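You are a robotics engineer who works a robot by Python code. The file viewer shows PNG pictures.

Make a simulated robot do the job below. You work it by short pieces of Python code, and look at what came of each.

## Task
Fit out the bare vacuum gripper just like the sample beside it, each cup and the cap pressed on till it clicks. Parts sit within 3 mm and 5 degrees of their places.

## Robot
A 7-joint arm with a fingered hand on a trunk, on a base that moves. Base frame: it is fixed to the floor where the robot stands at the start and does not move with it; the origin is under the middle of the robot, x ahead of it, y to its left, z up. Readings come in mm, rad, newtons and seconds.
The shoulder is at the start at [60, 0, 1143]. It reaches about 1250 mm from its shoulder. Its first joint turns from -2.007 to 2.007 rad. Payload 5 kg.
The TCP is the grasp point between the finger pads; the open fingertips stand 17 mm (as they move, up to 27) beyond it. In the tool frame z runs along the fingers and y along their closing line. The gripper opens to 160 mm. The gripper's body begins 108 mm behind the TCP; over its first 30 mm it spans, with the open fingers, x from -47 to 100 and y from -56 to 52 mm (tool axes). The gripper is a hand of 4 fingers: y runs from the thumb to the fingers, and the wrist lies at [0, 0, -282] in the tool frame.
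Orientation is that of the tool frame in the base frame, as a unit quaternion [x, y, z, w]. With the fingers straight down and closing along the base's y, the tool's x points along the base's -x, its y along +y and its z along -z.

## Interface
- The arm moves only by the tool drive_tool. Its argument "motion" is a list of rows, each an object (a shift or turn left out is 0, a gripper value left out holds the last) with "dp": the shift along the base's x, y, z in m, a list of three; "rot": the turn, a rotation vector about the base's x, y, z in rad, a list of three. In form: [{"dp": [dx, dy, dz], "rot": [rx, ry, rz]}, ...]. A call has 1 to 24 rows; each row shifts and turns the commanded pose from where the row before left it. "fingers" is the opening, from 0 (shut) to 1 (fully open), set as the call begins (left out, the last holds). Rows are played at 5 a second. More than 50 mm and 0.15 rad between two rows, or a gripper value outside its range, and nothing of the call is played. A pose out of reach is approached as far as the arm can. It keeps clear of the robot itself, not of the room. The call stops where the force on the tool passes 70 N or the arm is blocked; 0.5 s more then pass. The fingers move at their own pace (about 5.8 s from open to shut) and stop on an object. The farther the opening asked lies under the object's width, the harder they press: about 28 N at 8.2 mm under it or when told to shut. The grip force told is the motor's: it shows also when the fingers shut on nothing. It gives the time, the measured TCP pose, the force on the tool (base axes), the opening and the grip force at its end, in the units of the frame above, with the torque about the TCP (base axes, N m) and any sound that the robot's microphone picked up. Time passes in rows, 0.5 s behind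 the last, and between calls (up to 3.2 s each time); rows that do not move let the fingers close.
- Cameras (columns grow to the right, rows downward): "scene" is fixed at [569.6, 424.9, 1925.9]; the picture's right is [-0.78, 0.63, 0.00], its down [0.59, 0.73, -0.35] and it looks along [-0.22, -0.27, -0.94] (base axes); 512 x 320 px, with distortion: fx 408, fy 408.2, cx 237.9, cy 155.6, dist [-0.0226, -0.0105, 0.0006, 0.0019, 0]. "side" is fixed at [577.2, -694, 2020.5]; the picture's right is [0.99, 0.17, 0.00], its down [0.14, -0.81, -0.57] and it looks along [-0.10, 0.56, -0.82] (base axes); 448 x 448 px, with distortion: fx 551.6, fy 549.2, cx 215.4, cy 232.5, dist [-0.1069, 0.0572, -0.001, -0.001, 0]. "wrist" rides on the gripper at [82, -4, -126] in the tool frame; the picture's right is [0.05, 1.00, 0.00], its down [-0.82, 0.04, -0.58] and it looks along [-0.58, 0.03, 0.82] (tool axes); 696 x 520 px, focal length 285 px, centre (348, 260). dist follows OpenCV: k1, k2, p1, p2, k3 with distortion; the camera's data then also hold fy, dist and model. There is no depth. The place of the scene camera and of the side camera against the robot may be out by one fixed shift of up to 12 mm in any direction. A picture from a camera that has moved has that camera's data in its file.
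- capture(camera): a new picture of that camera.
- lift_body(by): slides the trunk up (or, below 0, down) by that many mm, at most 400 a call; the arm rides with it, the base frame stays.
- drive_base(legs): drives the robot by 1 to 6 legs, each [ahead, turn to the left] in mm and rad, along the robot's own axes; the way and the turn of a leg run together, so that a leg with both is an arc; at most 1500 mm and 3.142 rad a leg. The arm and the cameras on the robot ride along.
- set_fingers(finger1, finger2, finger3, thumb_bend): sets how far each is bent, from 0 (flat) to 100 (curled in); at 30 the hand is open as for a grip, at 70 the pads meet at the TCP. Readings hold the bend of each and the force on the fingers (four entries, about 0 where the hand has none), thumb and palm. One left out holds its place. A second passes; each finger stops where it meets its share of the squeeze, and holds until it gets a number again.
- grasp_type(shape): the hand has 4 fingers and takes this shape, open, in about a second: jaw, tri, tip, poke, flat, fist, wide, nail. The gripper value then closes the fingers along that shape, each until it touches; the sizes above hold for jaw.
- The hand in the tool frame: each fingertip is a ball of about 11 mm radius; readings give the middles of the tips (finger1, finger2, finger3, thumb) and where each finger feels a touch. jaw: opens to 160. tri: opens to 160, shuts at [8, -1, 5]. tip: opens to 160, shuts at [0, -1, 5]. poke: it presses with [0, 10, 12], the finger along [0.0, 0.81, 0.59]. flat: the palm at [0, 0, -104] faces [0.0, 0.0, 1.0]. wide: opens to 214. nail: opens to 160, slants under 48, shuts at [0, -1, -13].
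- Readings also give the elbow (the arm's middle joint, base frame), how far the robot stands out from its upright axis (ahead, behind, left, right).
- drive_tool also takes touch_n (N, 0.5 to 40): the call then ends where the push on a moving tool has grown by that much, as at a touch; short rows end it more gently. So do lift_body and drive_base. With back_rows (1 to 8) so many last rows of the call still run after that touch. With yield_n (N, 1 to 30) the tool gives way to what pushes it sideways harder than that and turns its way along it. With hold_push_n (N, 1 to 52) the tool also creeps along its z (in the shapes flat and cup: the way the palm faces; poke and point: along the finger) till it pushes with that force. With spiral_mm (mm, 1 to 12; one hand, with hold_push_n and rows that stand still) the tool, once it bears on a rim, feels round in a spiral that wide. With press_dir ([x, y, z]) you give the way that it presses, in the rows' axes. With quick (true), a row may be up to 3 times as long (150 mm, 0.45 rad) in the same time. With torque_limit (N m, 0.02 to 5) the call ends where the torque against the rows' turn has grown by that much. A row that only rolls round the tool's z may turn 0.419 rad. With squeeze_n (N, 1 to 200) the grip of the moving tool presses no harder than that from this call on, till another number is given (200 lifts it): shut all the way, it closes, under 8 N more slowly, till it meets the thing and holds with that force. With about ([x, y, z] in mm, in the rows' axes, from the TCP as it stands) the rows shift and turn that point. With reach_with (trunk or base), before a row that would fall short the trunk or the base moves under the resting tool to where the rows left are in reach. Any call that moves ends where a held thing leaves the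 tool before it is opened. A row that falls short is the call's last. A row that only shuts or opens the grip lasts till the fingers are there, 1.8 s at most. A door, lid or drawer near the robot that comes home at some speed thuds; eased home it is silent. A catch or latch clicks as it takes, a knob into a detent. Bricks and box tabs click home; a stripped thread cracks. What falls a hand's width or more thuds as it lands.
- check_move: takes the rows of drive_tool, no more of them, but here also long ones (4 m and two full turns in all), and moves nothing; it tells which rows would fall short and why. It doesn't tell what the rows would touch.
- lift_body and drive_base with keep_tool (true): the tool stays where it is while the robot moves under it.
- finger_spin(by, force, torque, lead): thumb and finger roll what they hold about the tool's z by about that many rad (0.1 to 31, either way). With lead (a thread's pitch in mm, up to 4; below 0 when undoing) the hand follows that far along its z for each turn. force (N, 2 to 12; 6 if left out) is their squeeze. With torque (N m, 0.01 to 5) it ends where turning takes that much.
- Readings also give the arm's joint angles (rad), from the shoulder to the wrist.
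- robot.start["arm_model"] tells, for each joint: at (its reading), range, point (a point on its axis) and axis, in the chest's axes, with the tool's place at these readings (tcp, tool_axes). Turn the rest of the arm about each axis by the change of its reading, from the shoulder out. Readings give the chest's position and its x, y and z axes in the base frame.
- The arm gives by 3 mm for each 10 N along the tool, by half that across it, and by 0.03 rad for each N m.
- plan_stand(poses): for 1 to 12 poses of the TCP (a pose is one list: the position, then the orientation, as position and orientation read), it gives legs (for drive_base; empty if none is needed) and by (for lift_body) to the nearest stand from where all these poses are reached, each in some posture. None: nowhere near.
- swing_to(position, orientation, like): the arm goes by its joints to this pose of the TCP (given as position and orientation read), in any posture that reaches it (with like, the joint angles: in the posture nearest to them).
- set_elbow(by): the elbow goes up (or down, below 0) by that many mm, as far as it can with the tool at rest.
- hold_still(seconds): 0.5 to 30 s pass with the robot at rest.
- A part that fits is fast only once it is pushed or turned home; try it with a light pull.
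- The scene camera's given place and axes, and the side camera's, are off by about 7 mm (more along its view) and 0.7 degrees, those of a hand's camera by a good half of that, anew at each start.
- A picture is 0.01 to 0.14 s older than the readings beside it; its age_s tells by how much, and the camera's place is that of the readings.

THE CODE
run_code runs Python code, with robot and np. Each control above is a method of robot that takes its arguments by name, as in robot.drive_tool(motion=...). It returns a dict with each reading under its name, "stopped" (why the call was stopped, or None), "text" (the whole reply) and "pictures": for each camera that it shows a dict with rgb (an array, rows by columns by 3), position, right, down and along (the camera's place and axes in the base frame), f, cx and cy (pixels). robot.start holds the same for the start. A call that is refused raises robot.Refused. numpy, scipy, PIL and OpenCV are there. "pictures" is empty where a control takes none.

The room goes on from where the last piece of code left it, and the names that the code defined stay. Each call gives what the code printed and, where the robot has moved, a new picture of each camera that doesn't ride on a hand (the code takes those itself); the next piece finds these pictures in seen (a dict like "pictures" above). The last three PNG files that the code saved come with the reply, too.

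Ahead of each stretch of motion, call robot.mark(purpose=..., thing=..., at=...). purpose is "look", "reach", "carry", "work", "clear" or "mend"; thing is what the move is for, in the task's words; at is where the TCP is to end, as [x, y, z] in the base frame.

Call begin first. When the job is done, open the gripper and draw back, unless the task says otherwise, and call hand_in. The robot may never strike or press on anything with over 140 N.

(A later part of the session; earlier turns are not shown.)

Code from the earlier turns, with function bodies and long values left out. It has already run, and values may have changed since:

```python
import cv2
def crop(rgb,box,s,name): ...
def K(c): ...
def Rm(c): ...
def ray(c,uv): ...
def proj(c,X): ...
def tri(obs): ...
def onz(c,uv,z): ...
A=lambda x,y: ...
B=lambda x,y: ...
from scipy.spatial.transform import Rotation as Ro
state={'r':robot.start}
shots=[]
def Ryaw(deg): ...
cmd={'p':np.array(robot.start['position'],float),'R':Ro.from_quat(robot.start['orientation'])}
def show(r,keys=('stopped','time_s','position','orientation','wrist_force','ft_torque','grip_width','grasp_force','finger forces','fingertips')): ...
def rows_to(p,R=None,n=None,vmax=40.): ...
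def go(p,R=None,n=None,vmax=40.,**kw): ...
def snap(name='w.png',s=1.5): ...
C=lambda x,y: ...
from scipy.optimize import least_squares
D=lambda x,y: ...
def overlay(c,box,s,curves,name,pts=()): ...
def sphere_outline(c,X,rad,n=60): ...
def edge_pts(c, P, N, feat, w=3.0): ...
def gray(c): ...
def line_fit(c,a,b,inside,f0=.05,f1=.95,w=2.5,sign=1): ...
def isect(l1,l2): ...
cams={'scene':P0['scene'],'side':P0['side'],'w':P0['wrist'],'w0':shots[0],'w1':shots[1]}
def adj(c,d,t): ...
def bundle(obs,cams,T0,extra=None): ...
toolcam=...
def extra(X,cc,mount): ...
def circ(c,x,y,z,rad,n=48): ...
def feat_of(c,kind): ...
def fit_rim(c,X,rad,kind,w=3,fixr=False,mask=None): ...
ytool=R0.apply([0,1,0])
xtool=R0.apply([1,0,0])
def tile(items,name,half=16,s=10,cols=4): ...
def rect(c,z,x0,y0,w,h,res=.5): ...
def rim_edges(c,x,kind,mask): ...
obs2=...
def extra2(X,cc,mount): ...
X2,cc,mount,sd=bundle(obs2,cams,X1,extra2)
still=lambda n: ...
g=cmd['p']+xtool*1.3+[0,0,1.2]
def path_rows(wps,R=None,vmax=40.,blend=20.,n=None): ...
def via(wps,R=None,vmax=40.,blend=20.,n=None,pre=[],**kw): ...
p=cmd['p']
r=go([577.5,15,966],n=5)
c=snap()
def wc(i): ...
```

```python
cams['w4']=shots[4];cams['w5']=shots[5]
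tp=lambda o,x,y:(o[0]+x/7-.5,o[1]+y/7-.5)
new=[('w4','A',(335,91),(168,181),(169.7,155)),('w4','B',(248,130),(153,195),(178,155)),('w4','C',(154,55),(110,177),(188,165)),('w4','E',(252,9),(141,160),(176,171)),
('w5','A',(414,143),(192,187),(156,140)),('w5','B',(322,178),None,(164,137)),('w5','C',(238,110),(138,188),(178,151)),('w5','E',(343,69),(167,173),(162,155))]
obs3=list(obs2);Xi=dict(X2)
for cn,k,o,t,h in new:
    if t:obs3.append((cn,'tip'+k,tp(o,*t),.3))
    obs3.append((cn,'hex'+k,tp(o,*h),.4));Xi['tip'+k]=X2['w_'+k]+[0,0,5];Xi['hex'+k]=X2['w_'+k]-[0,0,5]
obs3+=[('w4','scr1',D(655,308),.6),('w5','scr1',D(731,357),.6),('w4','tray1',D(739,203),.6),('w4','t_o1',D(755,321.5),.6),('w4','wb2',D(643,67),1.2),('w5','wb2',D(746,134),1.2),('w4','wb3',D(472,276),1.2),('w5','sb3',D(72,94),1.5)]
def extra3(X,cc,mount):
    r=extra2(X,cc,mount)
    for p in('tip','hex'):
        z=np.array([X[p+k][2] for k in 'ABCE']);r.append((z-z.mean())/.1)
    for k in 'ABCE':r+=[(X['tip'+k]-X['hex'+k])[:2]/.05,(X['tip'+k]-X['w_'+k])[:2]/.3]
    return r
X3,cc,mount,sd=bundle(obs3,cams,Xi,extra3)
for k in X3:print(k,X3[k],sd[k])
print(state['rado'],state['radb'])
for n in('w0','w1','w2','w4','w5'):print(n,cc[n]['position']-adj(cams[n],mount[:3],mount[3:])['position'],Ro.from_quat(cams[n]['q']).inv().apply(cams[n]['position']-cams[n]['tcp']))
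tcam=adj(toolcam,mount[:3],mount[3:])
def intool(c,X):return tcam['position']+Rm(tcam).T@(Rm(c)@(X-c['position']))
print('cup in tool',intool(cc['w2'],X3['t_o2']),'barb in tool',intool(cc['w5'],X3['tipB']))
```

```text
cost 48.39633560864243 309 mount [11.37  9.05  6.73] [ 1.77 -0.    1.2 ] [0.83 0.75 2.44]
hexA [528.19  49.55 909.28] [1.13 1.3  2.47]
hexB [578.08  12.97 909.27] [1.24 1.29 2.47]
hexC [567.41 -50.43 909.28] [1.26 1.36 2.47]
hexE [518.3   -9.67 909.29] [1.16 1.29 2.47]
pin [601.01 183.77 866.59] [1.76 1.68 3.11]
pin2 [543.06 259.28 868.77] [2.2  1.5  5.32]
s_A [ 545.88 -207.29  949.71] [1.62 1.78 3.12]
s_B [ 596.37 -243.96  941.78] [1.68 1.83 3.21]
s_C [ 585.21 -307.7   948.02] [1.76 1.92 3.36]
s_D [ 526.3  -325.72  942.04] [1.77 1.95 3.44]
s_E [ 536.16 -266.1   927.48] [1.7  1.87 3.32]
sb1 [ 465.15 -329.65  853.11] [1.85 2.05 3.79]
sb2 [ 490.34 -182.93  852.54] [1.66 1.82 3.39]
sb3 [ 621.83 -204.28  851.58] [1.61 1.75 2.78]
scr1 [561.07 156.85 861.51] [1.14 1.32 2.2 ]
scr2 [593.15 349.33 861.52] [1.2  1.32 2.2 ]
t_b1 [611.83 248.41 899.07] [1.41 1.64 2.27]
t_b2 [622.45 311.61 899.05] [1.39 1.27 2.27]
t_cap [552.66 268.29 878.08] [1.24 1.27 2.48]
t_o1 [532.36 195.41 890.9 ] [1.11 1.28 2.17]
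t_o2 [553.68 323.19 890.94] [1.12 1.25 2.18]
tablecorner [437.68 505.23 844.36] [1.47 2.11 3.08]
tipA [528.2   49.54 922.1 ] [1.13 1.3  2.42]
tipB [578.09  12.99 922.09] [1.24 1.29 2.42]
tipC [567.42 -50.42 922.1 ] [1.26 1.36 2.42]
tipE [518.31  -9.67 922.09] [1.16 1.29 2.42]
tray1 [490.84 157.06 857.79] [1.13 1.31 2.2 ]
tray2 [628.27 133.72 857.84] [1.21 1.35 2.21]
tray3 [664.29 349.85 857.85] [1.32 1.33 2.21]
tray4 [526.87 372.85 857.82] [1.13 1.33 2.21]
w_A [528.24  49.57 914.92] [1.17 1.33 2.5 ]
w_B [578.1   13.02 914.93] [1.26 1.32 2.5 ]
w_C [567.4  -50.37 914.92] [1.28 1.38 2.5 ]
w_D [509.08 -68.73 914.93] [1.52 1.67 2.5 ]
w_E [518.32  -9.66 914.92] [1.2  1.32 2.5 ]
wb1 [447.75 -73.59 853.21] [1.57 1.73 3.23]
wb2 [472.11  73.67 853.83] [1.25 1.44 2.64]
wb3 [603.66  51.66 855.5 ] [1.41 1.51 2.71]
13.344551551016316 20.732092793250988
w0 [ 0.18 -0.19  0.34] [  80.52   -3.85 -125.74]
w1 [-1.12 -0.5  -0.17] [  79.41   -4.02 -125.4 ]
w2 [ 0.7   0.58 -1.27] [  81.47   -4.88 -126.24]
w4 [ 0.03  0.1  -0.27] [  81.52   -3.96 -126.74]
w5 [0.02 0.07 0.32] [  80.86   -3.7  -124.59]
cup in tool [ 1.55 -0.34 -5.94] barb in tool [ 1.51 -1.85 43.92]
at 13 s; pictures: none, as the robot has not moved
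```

```python
def tcam_of(i):
    c=dict(tcam);c['rgb']=shots[i]['rgb'];return c
def fit_neck(c,X,rad,kind,fixr=True,arc=75):
    # near-side arc of the neck's lower edge, in the tool frame
    x=np.array([X[0],X[1],rad],float);F=feat_of(c,kind)
    for it in range(4):
        t=np.radians(np.linspace(-arc,arc,41));P=proj(c,np.c_[x[0]+x[2]*np.cos(t),x[1]+x[2]*np.sin(t),np.full(41,X[2])])
        tg=np.gradient(P,axis=0);N=np.c_[tg[:,1],-tg[:,0]];N/=np.linalg.norm(N,axis=1)[:,None]
        if N[20,1]>0:N=-N
        Q,s=edge_pts(c,P,N,F,4 if it<2 else 1.5);ok=s>.4*np.median(s);Wp=np.array([onz(c,q,X[2]) for q in Q[ok]])
        so=least_squares(lambda y:np.hypot(Wp[:,0]-y[0],Wp[:,1]-y[1])-(rad if fixr else y[2]),x,loss='cauchy',f_scale=.2);x=so.x
    return x,np.median(np.abs(so.fun))
for i,zt in((2,-5.94),(3,-4.7),(4,-4.7),(5,-4.7)):
    c=tcam_of(i);print(i,fit_rim(c,[.5,-.5,zt],13.34,'o',mask=lambda Q:Q[:,1]>238)[0],fit_rim(c,[.5,-.5,zt],13.34,'o',fixr=True,mask=lambda Q:Q[:,1]>238)[0],fit_neck(c,[1,-.5,zt+33],7.6,'o',False)[0],fit_neck(c,[1,-.5,zt+33],7.6,'o')[0])
c=tcam_of(5);x,_=fit_neck(c,[1,-.5,28.3],7.6,'o');b=intool(cc['w5'],X3['tipB']);h=intool(cc['w5'],X3['hexB']);print(b,h)
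overlay(c,(306,180,386,280),9,[circ(c,x[0],x[1],28.3,7.6),circ(c,*b,2.5),circ(c,*h,3.3)],'a.png')
```

```text
2 [ 1.68 -0.38 -5.94 13.48] [ 2.48 -0.4  -7.15 13.34] [ 0.77 -0.4   7.55] [ 0.71 -0.41  7.6 ]
3 [ 0.53 -0.49 -4.7  13.63] [ 2.27 -0.52 -7.3  13.34] [-0.19 -1.05  7.51] [-0.3  -1.08  7.6 ]
4 [ 0.56 -0.55 -4.7  13.58] [ 2.   -0.57 -6.86 13.34] [-0.34 -1.2   7.71] [-0.21 -1.2   7.6 ]
5 [ 0.56 -0.56 -4.7  13.6 ] [ 2.11 -0.59 -7.03 13.34] [-0.3  -1.19  7.7 ] [-0.17 -1.19  7.6 ]
[ 1.51 -1.85 43.92] [ 1.52 -1.88 56.74]
at 13 s; pictures: a.png
```

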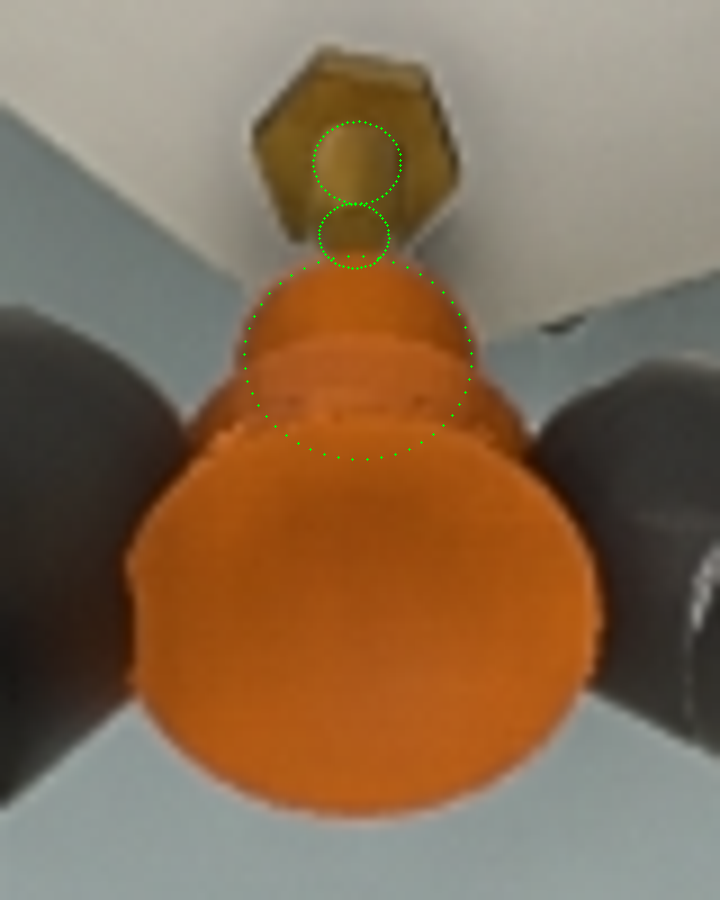

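```python
g=cmd['p']+xtool*0.8-ytool*0.65+[0,0,-13]
print(g)
down=lambda mm,n:[{'dp':[0,0,-mm/1000]}]*n
robot.mark(purpose='carry',thing='orange cup',at=[g[0],g[1],938])
r=robot.drive_tool(motion=rows_to(g,n=3)+down(1.5,11),touch_n=4,squeeze_n=28);state['r']=r
print(r['text'])
c=snap(None)
crop(c['rgb'],(270,160,430,290),6,'a.png')
```

```text
[577.1   14.05 953.  ]
time_s: 16.2
position: [577.0, 14.8, 938.2]
orientation: [-0.244, 0.97, 0.0, -0.002]
wrist_force: [-0.7, -0.5, 3.0]
ft_torque: [-0.02, 0.02, -0.01]
grip_width: 17.3
grasp_force: 28.3
shape: tip
bend: [27.0, 66.0, 27.0, 66.0]
finger forces: [0.0, 25.6, 0.1, 0.0, 26.0, 0.0]
fingertips: [[30.1, 95.0, 4.1], [0.3, 19.0, 5.4], [-30.1, 95.5, 4.2], [0.3, -20.5, 2.7]]
touch: [-, [0.3, 12.3, 5.8], -, [0.3, -10.1, 3.9]]
joint angles: [0.314, 0.428, 0.4, 2.175, -0.297, 0.592, -1.761]
elbow: [298.3, -60.2, 1580.4]
joints allow a turn about the tool's z of: [6.109, -1.92]
trunk travel left (down, up): [-498.0, 492.0]
robot x, y, heading: [1.8, -5.3, -0.001]
stands out: [643.0, 310.0, 350.0, 350.0]
chest position: [-0.7, 0.5, 1142.8]
chest axes: [[1.0, 0.0, 0.0], [0.0, 1.0, 0.0], [0.0, 0.0, 1.0]]
shot 6
at 16 s; pictures: scene, side, a.png
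```

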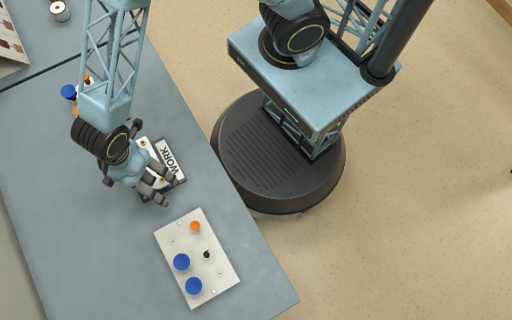

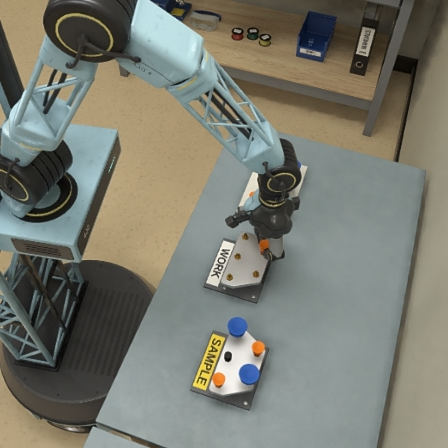

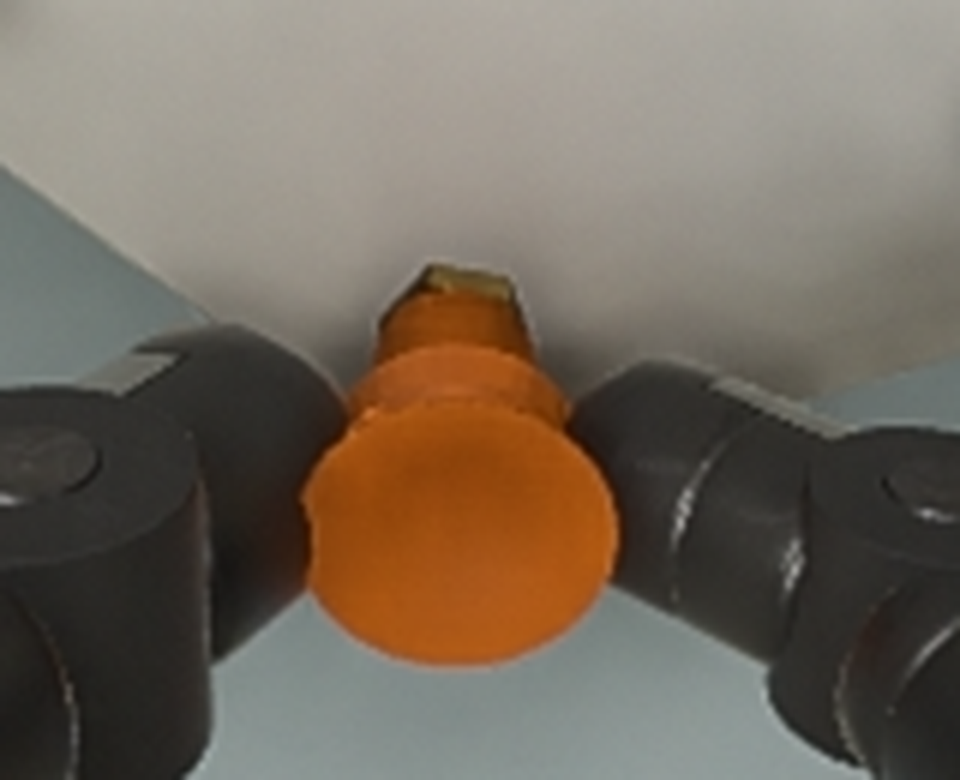

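```python
cmd['p']=g+[0,0,-16.5]
c=tcam_of(6);a=fit_rim(c,[.5,0,-4.7],13.34,'o',mask=lambda Q:Q[:,1]>238)[0];b=fit_neck(c,[0,-1.2,28.3],7.6,'o')[0];print(a,b)
robot.mark(purpose='work',thing='orange cup',at=[g[0],g[1],936])
r=robot.drive_tool(motion=[{'dp':(-ytool*0.0004).tolist()}]*2+still(4),hold_push_n=18);state['r']=r
print(r['text'])
c=snap(None)
crop(c['rgb'],(270,160,430,290),6,'a.png')
c=tcam_of(7);a=fit_rim(c,[.5,0,-4.7],13.34,'o',mask=lambda Q:Q[:,1]>238)[0];b=fit_neck(c,[0,-1.2,28.3],7.6,'o')[0];print(a,b)
```

```text
[ 0.31 -0.45 -4.7  13.62] [ 0.18 -1.25  7.6 ]
time_s: 17.6
position: [577.6, 12.9, 936.1]
orientation: [-0.244, 0.97, -0.001, 0.0]
wrist_force: [-1.9, -1.3, 16.5]
mean force: [-1.71, -0.88, 16.59]
ft_torque: [0.05, 0.01, -0.02]
grip_width: 18.0
grasp_force: 27.6
shape: tip
bend: [27.0, 66.0, 27.0, 66.0]
finger forces: [0.0, 30.3, 0.0, 0.0, 30.4, 0.0]
fingertips: [[30.1, 95.0, 4.1], [0.3, 19.0, 5.4], [-30.1, 95.5, 4.2], [0.3, -20.5, 2.7]]
touch: [-, [0.3, 12.2, 5.6], -, [0.0, -11.2, 2.7]]
joint angles: [0.314, 0.433, 0.398, 2.175, -0.3, 0.586, -1.759]
elbow: [296.9, -57.8, 1577.1]
joints allow a turn about the tool's z of: [6.109, -1.92]
trunk travel left (down, up): [-498.0, 492.0]
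robot x, y, heading: [1.8, -5.3, -0.001]
stands out: [642.0, 310.0, 350.0, 350.0]
chest position: [-0.6, -0.9, 1141.9]
chest axes: [[1.0, 0.0, 0.0007], [0.0, 1.0, 0.0], [-0.0007, 0.0, 1.0]]
heard: snap
shot 7
[-0.32 -0.62 -4.7  13.72] [-0.33 -0.8   7.6 ]
at 18 s; pictures: scene, side, a.png
```

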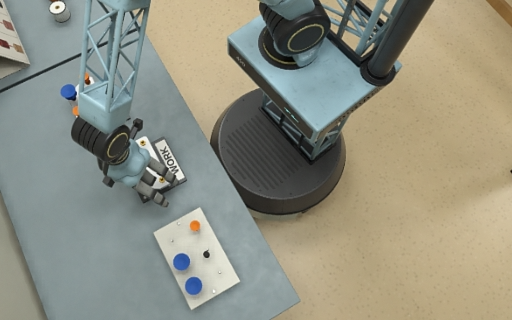

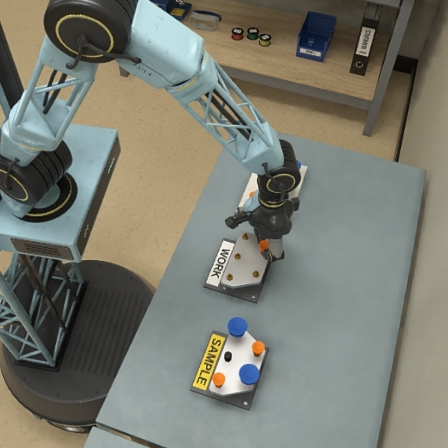

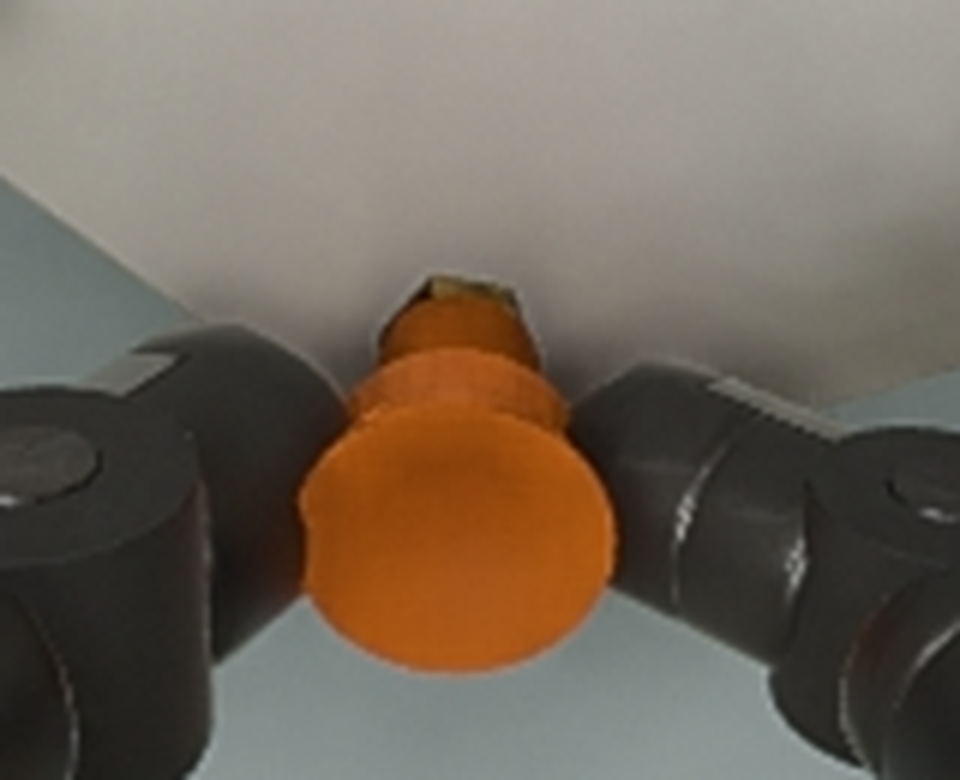

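```python
r=robot.drive_tool(motion=down(-1.25,2));state['r']=r;show(r,('position','wrist_force'))
f=r['wrist_force'][2]
if f>-2:
    d=(f+3.5)*2.5/max(16.5-f,5)
    print(d)
    r=robot.drive_tool(motion=down(-d/2,2)+still(2));state['r']=r;print(r['text'])
c=snap(None)
crop(c['rgb'],(270,160,430,290),6,'a.png')
```

```text
position [577.6, 12.9, 936.4]
  wrist_force [-1.4, -0.4, 12.8]
8.15
time_s: 19.0
position: [577.3, 14.1, 938.2]
orientation: [-0.244, 0.97, 0.0, -0.002]
wrist_force: [-0.4, 0.8, -8.1]
mean force: [-0.5, 0.24, -7.53]
ft_torque: [0.01, 0.02, -0.02]
grip_width: 17.7
grasp_force: 28.1
shape: tip
bend: [27.0, 66.0, 27.0, 66.0]
finger forces: [0.1, 25.4, 0.0, 0.1, 25.1, 0.1]
fingertips: [[30.1, 95.0, 4.1], [0.3, 19.0, 5.4], [-30.1, 95.5, 4.2], [0.4, -20.0, 4.0]]
touch: [-, [0.3, 11.8, 5.8], -, [-0.3, -10.8, 4.4]]
joint angles: [0.318, 0.428, 0.401, 2.175, -0.295, 0.593, -1.763]
elbow: [294.6, -63.0, 1581.8]
joints allow a turn about the tool's z of: [6.109, -1.92]
trunk travel left (down, up): [-498.0, 492.0]
robot x, y, heading: [1.8, -5.3, -0.001]
stands out: [643.0, 310.0, 350.0, 350.0]
chest position: [0.7, -0.0, 1142.2]
chest axes: [[1.0, 0.0, -0.0004], [0.0, 1.0, -0.0001], [0.0004, 0.0001, 1.0]]
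shot 8
at 19 s; pictures: scene, side, a.png
```

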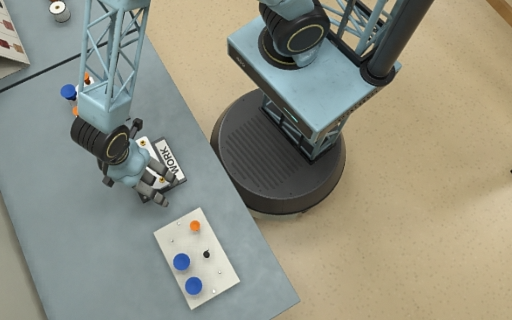

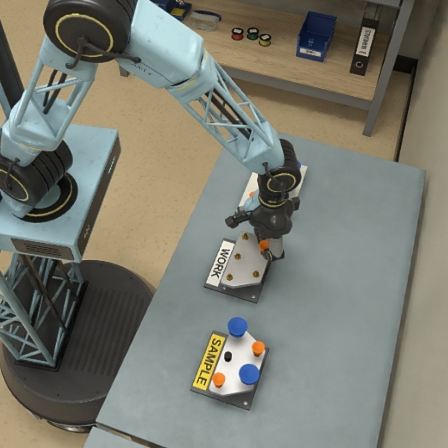

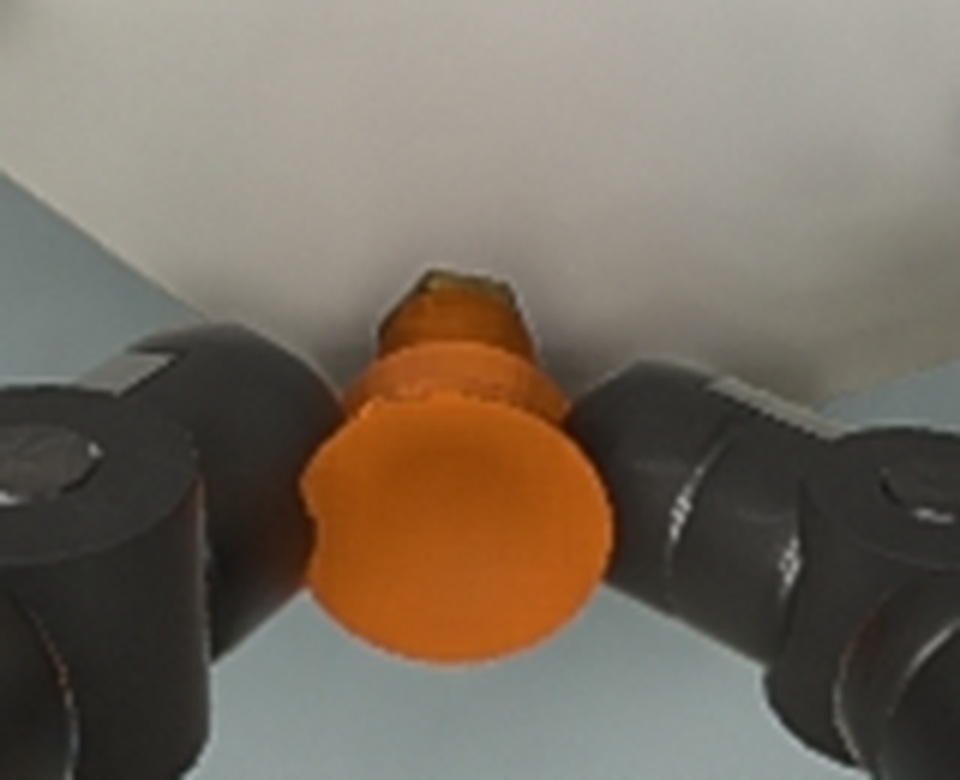

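```python
cmd['p']=np.array([577.3,13.7,940.])
robot.mark(purpose='clear',thing='orange cup',at=[577,14,965])
r=robot.drive_tool(motion=still(1),fingers=0.24);state['r']=r;show(r,('time_s','position','wrist_force','grip_width'))
capg=np.array([552.7,268.3,878.])+ytool*0.8
robot.mark(purpose='reach',thing='cap',at=capg.tolist())
if r['grip_width']>33:
    r=via([cmd['p']+[0,0,45],[556,225,965],capg+[0,0,45]],blend=22);show(r);print(cmd['p'])
    c=snap()
```

```text
time_s 21.6
  position [577.4, 14.2, 938.1]
  wrist_force [0.1, -0.5, -0.6]
  grip_width 39.7
  stopped None
  time_s 24.4
  position [553.0, 268.4, 922.2]
  orientation [-0.244, 0.97, -0.001, -0.001]
  wrist_force [0.2, -1.3, -0.4]
  ft_torque [0.02, 0.01, -0.01]
  grip_width 39.7
  grasp_force 0.0
  finger forces [0.1, 0.1, 0.1, 0.0, 0.0, 0.0]
  fingertips [[29.7, 122.2, -12.0], [-0.6, 29.4, 6.8], [-29.5, 121.6, -12.3], [-0.2, -31.6, 4.3]]
[552.32 269.01 923.  ]
shot 9
at 24 s; pictures: scene, side, w.png
```

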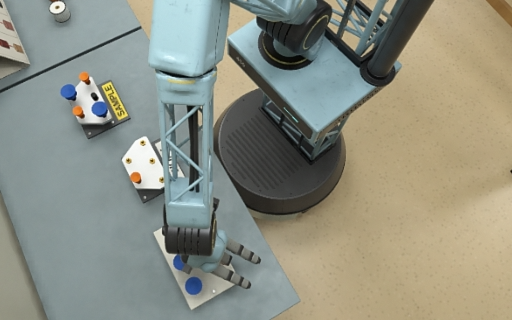

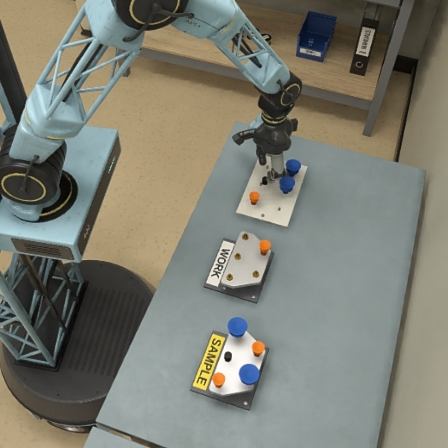

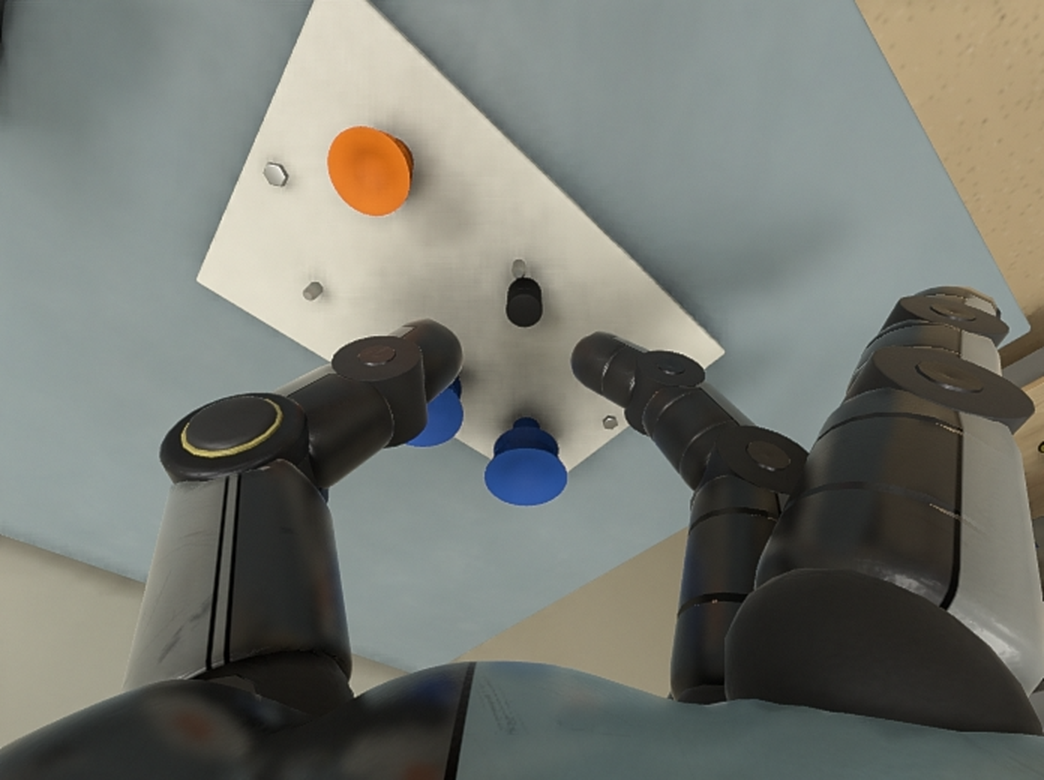

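```python
def locate(i,lm):
    c0=wc(i)
    def res(e):
        c=adj(c0,e[:3],e[3:]);return np.r_[e[:3]/.002,e[3:]/.7,((proj(c,[a for a,b in lm])-np.array([b for a,b in lm]))/.5).ravel()]
    s=least_squares(res,np.zeros(6),x_scale=[.001]*3+[1]*3);print('locate',s.x[:3]*1000,s.x[3:],'res px',s.fun[6:]*.5);return adj(c0,s.x[:3],s.x[3:])
def rimlm(i,k,kd,mask=None):
    c=wc(i);x,_=fit_rim(c,X3[k],13.4 if kd=='o' else 20.8,kd,w=4,mask=mask);return (X3[k],proj(c,x[:3])[0])
c=locate(9,[(X3['scr1'],D(275,174.5)),(X3['scr2'],D(610,423)),(X3['tray2'],D(197,280)),(X3['tray4'],D(725,351)),rimlm(9,'t_o1','o'),rimlm(9,'t_b2','b')])
b=intool(c,X3['t_cap']);print(b)
ct=tcam_of(9)
x,_=fit_rim(ct,b,7.6,'k',mask=lambda Q:Q[:,1]>206);print(x)
x2,_=fit_neck(ct,b+[0,0,20.2],7.6,'k',False);print(x2)
overlay(ct,(320,165,380,225),12,[circ(ct,*x),circ(ct,x[0],x[1],x[2]+20.2,x[3])],'a.png')
```

```text
locate [-0.43  0.54  1.45] [ 0.37  0.49 -0.25] res px [-0.05 -0.13  0.01 -0.5  -0.63  0.33  0.34  0.36  0.26  0.4   0.15 -0.51]
[ 0.71  1.1  45.29]
[ 0.38  0.91 45.29  7.9 ]
[-0.22  0.89  7.79]
at 24 s; pictures: a.png
```

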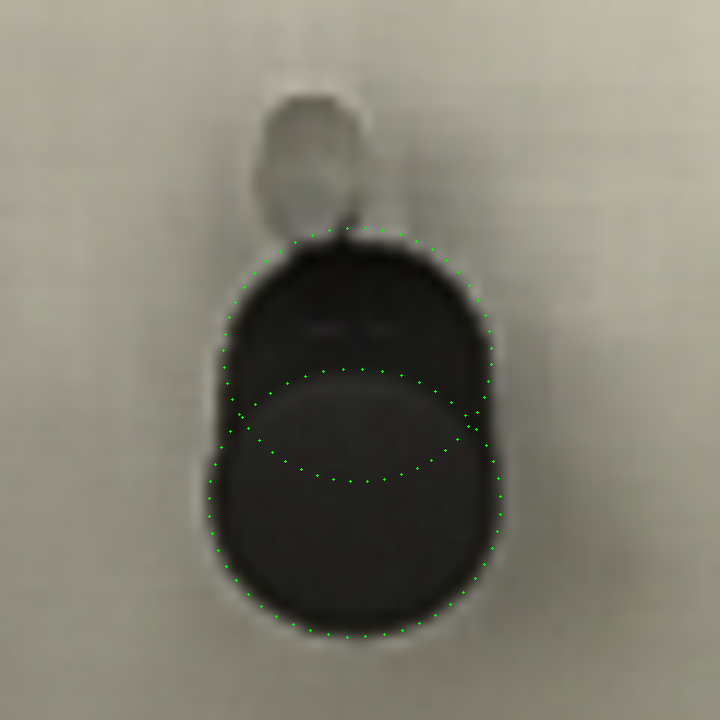

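```python
g=cmd['p']+ytool*1.5+[0,0,-46]
robot.mark(purpose='reach',thing='cap',at=g.tolist())
r=go(g,n=5,fingers=0.17);show(r)
c=snap()
ct=tcam_of(10)
x,_=fit_rim(ct,[0.2,-.6,-.7],7.7,'k',mask=lambda Q:Q[:,1]>240);print(x)
x2,_=fit_neck(ct,[0,-.6,19.5],7.7,'k',False);print(x2)
overlay(ct,(280,180,420,280),7,[circ(ct,*x),circ(ct,x[0],x[1],x[2]+20.2,x[3])],'a.png')
```

```text
stopped None
  time_s 25.8
  position [551.6, 271.1, 879.3]
  orientation [-0.243, 0.97, -0.002, -0.002]
  wrist_force [0.6, -1.8, 2.3]
  ft_torque [-0.06, -0.03, 0.03]
  grip_width 27.7
  grasp_force 0.0
  finger forces [0.0, 0.9, 0.1, 0.1, 2.3, 0.1]
  fingertips [[29.7, 122.2, -12.0], [0.3, 24.4, 6.5], [-29.5, 121.6, -12.3], [0.6, -25.7, 4.3]]
shot 10
[ 1.25 -1.63 -0.7   7.9 ]
[ 0.21 -1.6   7.9 ]
at 26 s; pictures: scene, side, w.png, a.png
```

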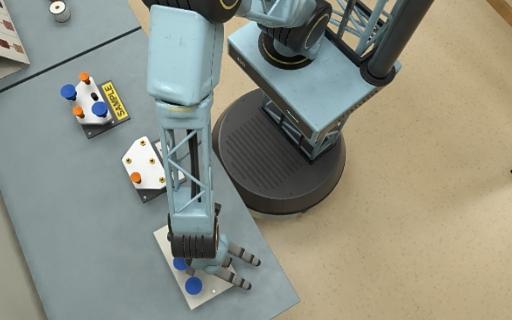

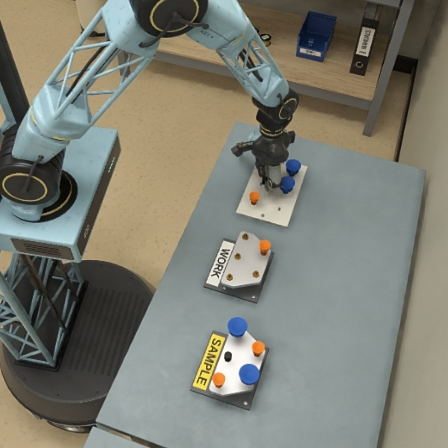

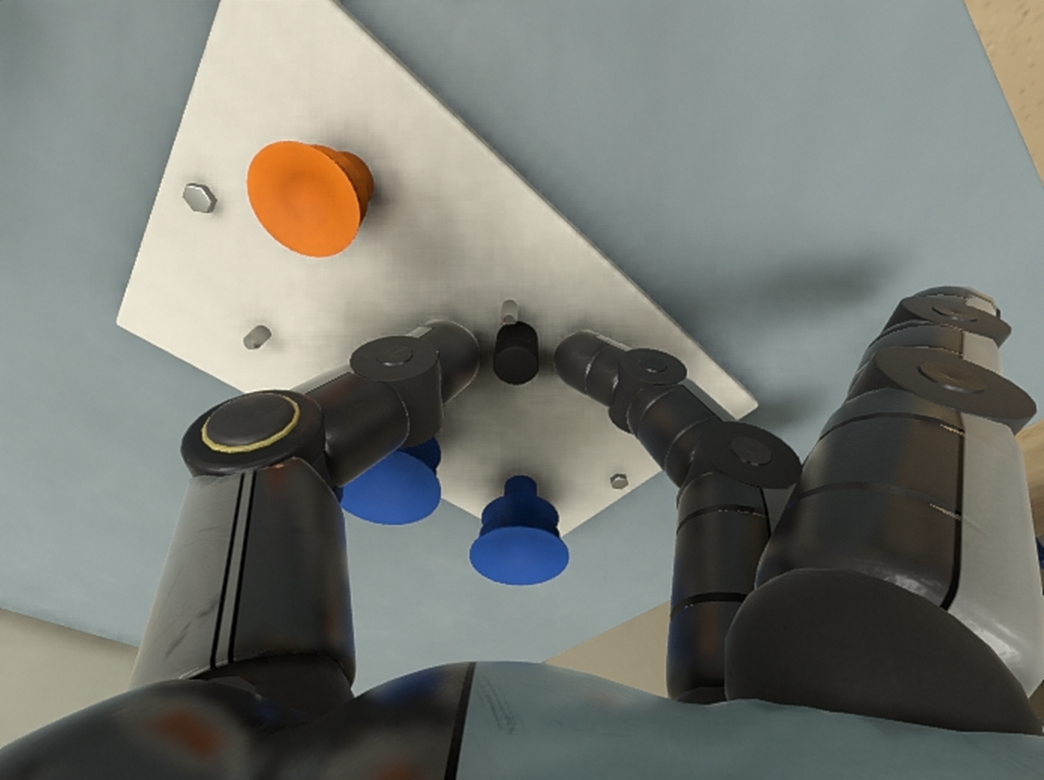

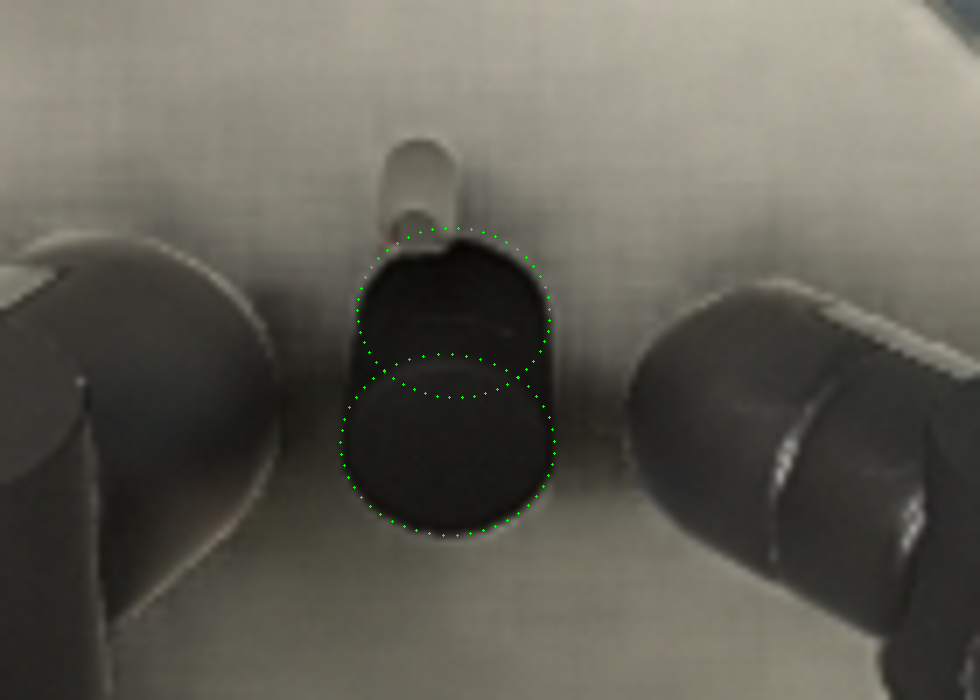

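```python
print(state['r'].get('touch'))
g=cmd['p']+xtool*1.4-ytool*0.9+[0,0,2.2]
r=robot.drive_tool(motion=rows_to(g,n=1)+still(4),fingers=0.0,squeeze_n=14); state['r']=r; cmd['p']=g
print(r['text'])
c=snap(None)
ct=tcam_of(11)
x,_=fit_rim(ct,[0.2,-.6,.3],7.7,'k',mask=lambda Q:Q[:,1]>247);print(x)
x2,_=fit_neck(ct,[0,-.6,20.5],7.9,'k');print(x2)
overlay(ct,(280,180,420,280),7,[circ(ct,*x),circ(ct,x[0],x[1],x[2]+20.2,x[3])],'a.png')
```

```text
[None, [-1.9, 21.5, 17.9], None, [-1.5, -29.6, 18.8]]
time_s: 27.3
position: [552.2, 268.8, 879.3]
orientation: [-0.243, 0.97, -0.001, -0.002]
wrist_force: [-0.4, -0.2, 0.0]
mean force: [-0.31, -0.09, -0.07]
ft_torque: [-0.02, 0.0, 0.03]
grip_width: 13.6
grasp_force: 13.7
shape: tip
bend: [11.0, 68.0, 11.0, 66.0]
finger forces: [0.0, 11.2, 0.0, 0.0, 11.3, 0.1]
fingertips: [[29.6, 113.6, -6.4], [0.6, 14.3, 4.4], [-30.1, 113.1, -5.8], [-0.8, -18.2, 2.9]]
touch: [-, [-0.7, 6.7, 5.3], -, [-0.3, -8.1, 2.8]]
joint angles: [-0.185, 0.59, 0.382, 2.08, -0.414, 0.546, -1.197]
elbow: [361.1, 73.5, 1535.9]
joints allow a turn about the tool's z of: [5.585, -2.443]
trunk travel left (down, up): [-498.0, 492.0]
robot x, y, heading: [1.8, -5.3, -0.001]
stands out: [620.0, 310.0, 401.0, 350.0]
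chest position: [0.4, 0.1, 1142.4]
chest axes: [[1.0, 0.0, -0.0001], [0.0, 1.0, -0.0002], [0.0001, 0.0002, 1.0]]
shot 11
[-1.85 -2.03  0.3   7.8 ]
[-2.29 -1.27  7.9 ]
at 27 s; pictures: scene, side, a.png
```

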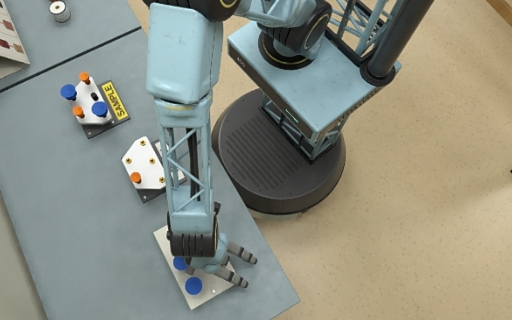

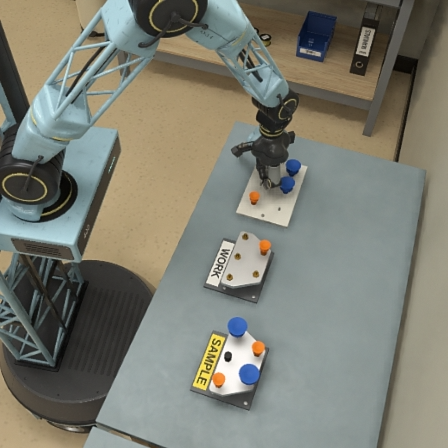

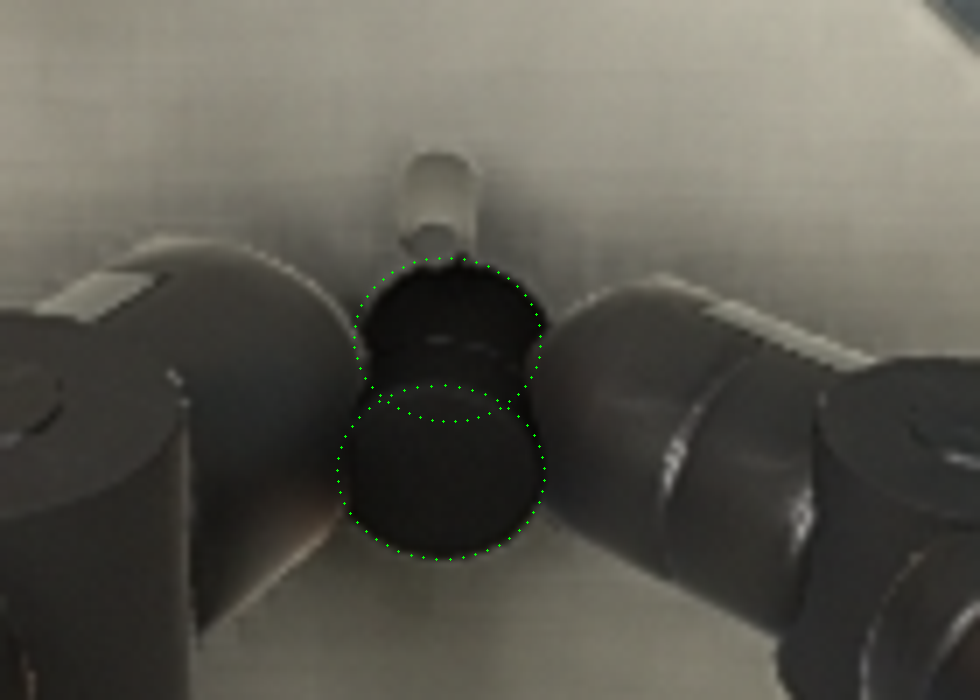

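```python
def track(i,j,uv,h=12):
    x,y=int(round(uv[0])),int(round(uv[1]));a=gray(shots[i]).astype(np.float32)[y-h:y+h+1,x-h:x+h+1];b=gray(shots[j]).astype(np.float32)[y-h-10:y+h+11,x-h-10:x+h+11]
    M=cv2.matchTemplate(b,a,cv2.TM_CCOEFF_NORMED);yy,xx=np.unravel_index(M.argmax(),M.shape)
    sub=lambda v:0.5*(v[0]-v[2])/(v[0]-2*v[1]+v[2])
    return np.array(uv)+[xx-10+sub(M[yy,xx-1:xx+2]),yy-10+sub(M[yy-1:yy+2,xx])]
lm=[(X3['scr1'],D(198,198)),(X3['scr2'],D(619,482)),(X3['tray2'],D(117,323.5)),(X3['tray4'],D(759,406)),rimlm(10,'t_o1','o'),rimlm(10,'t_b2','b')]
c10=locate(10,lm);print(intool(c10,X3['t_cap']))
c11=locate(11,[(a,track(10,11,b)) for a,b in lm[:4]]+[rimlm(11,'t_o1','o'),rimlm(11,'t_b2','b')]);print(intool(c11,X3['t_cap']))
g=X3['tipE']+xtool*1.0+ytool*1.2;g[2]=960
robot.mark(purpose='carry',thing='cap',at=[g[0],g[1],930])
r=via([cmd['p']+[0,0,65],[535,150,975],[519,15,970],g],blend=20);show(r);print(g)
c=snap()
crop(c['rgb'],(280,170,420,280),7,'a.png')
tile([(c,proj(wc(12),X3['w_'+k])[0]) for k in 'ACDE'],'b.png',half=25,s=7)
print([proj(wc(12),X3['w_'+k])[0] for k in 'ACDE'])
```

```text
locate [0.22 1.09 1.49] [ 0.76  1.21 -0.71] res px [-0.07  0.01  0.18  0.12 -0.69 -0.25  0.33 -0.4   0.35  0.64  0.02 -0.14]
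[ 0.85 -1.4   0.27]
locate [0.03 2.43 0.03] [-0.06  0.9  -0.34] res px [ 0.02  0.05 -0.08  0.18 -0.68 -0.36  0.29 -0.29  0.34  0.57 -0.09 -0.21]
[-0.47  0.08  1.24]
  stopped None
  time_s 30.3
  position [516.4, -9.7, 960.8]
  orientation [-0.243, 0.97, 0.0, -0.002]
  wrist_force [0.7, -0.3, -1.0]
  ft_torque [0.01, 0.03, -0.02]
  grip_width 14.1
  grasp_force 14.0
  finger forces [0.1, 12.1, 0.1, 0.1, 11.9, 0.0]
  fingertips [[30.0, 95.2, 4.9], [0.6, 14.3, 4.4], [-29.6, 94.1, 4.6], [-0.8, -18.2, 2.9]]
[516.86  -9.08 960.  ]
shot 12
[array([410.69, 257.71]), array([261.6, 235.4]), array([268.41, 146.13]), array([348.29, 208.18])]
at 30 s; pictures: scene, side, w.png, a.png, b.png
```

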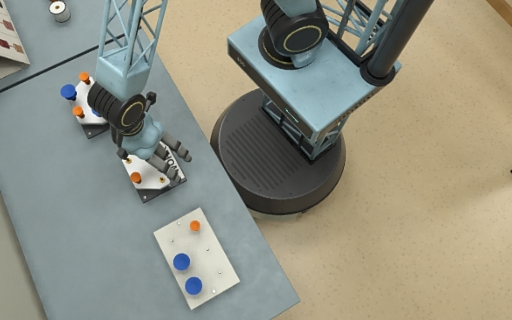

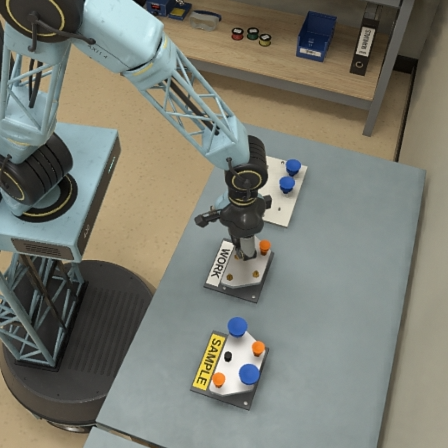

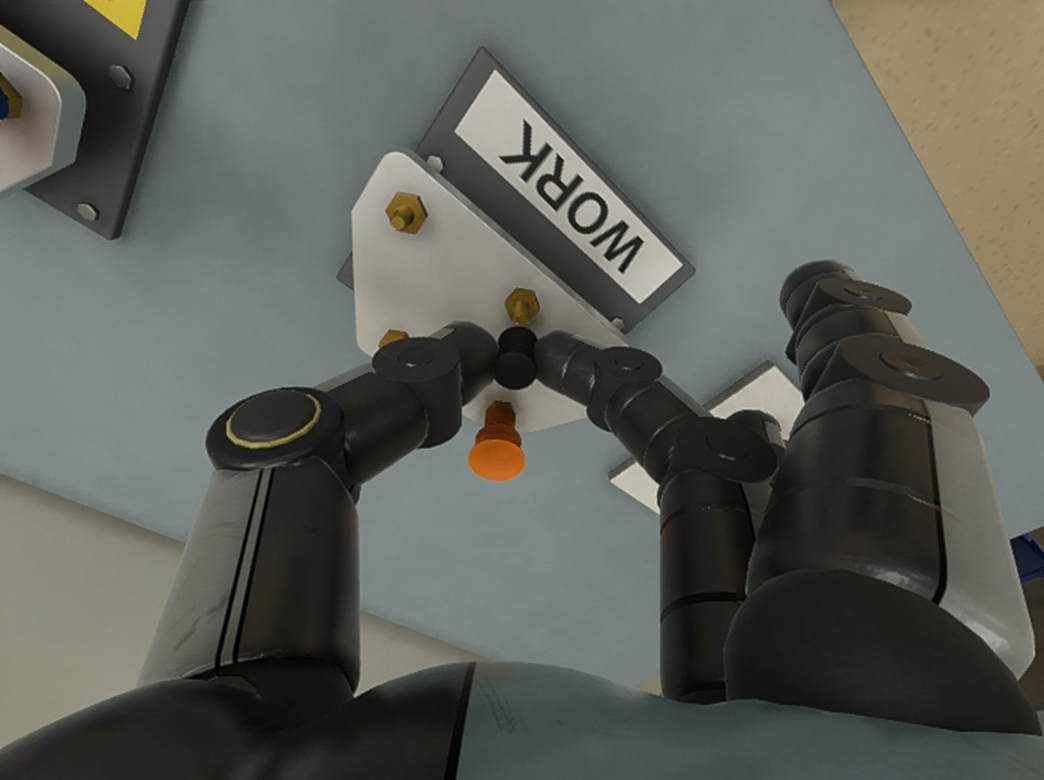

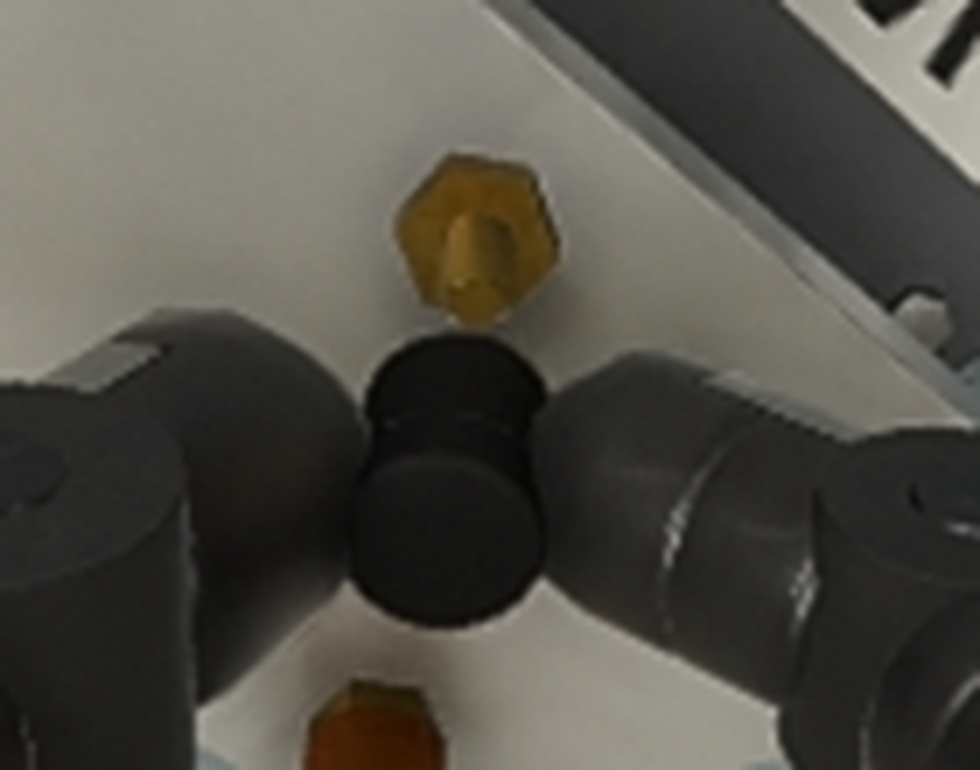

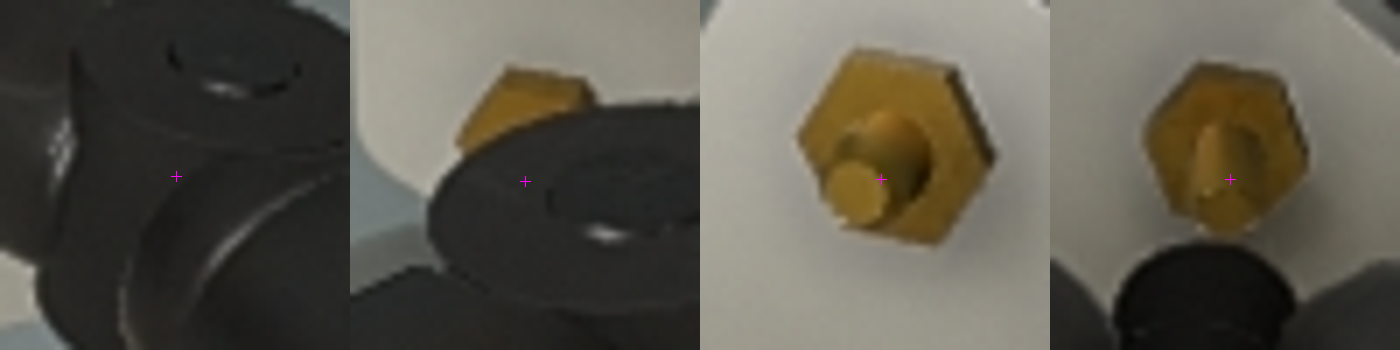

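```python
cams['w12']=shots[12]
obs4=obs3+[('w12','tipE',tp((323,183),174,209),.4),('w12','hexE',tp((323,183),175,152),.4),('w12','tipD',tp((243,121),156,193),.3),('w12','hexD',tp((243,121),193,152),.4),('w12','wb2',D(696,271),1.2),('w12','wb1',D(481,45),1.2),('w12','sb3',D(116,241),1.5),('w12','tray1',D(769,360),.7),('w12','tray2',D(608,478),.7)]
c12=locate(12,[(X3[o[1]],o[2]) for o in obs4 if o[0]=='w12' and o[1] in('tipE','hexE','tray1','tray2','wb2')])
print('D',onz(c12,tp((243,121),156,193),922.1),onz(c12,tp((243,121),193,152),909.3))
print('cup B',fit_rim(c12,[578,13,942],13.4,'o',fixr=True,mask=lambda Q:Q[:,1]>302),fit_rim(c12,[578,13,942.3],13.4,'o',mask=lambda Q:Q[:,1]>302))
b=intool(c12,X3['tipE']);h=intool(c12,X3['hexE']);print(b,h)
ct=tcam_of(12)
print(onz(ct,tp((323,183),174,209),b[2]),onz(ct,tp((323,183),175,152),h[2]))
x,_=fit_rim(ct,[-2,-2,1.],7.7,'k',mask=lambda Q:Q[:,1]>247);print(x)
x2,_=fit_neck(ct,[-2,-1.2,21.2],7.9,'k');print(x2)
overlay(ct,(310,180,380,265),10,[circ(ct,*x),circ(ct,x2[0],x2[1],21.2,7.9),circ(ct,*b,2.5),circ(ct,*h,3.3)],'a.png')
```

```text
locate [ 3.52 -2.61 -3.77] [-0.05  0.31 -1.77] res px [-0.02 -0.28 -0.01 -0.74 -1.51 -0.92  1.89  2.42 -0.19  0.29]
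D [508.53 -69.07 922.1 ] [508.5  -69.06 909.3 ]
cup B (array([578.34,  12.98, 943.49,  13.4 ]), np.float64(0.0750853473366977)) (array([579.42,  13.51, 942.3 ,  13.51]), np.float64(0.07930267291060211))
[-0.62 -0.08 39.41] [-0.59 -0.16 52.22]
[-0.82 -0.06 39.41] [-1.13 -0.12 52.22]
[-2.41 -1.84  1.    7.73]
[-2.7 -1.2  7.9]
at 30 s; pictures: a.png
```

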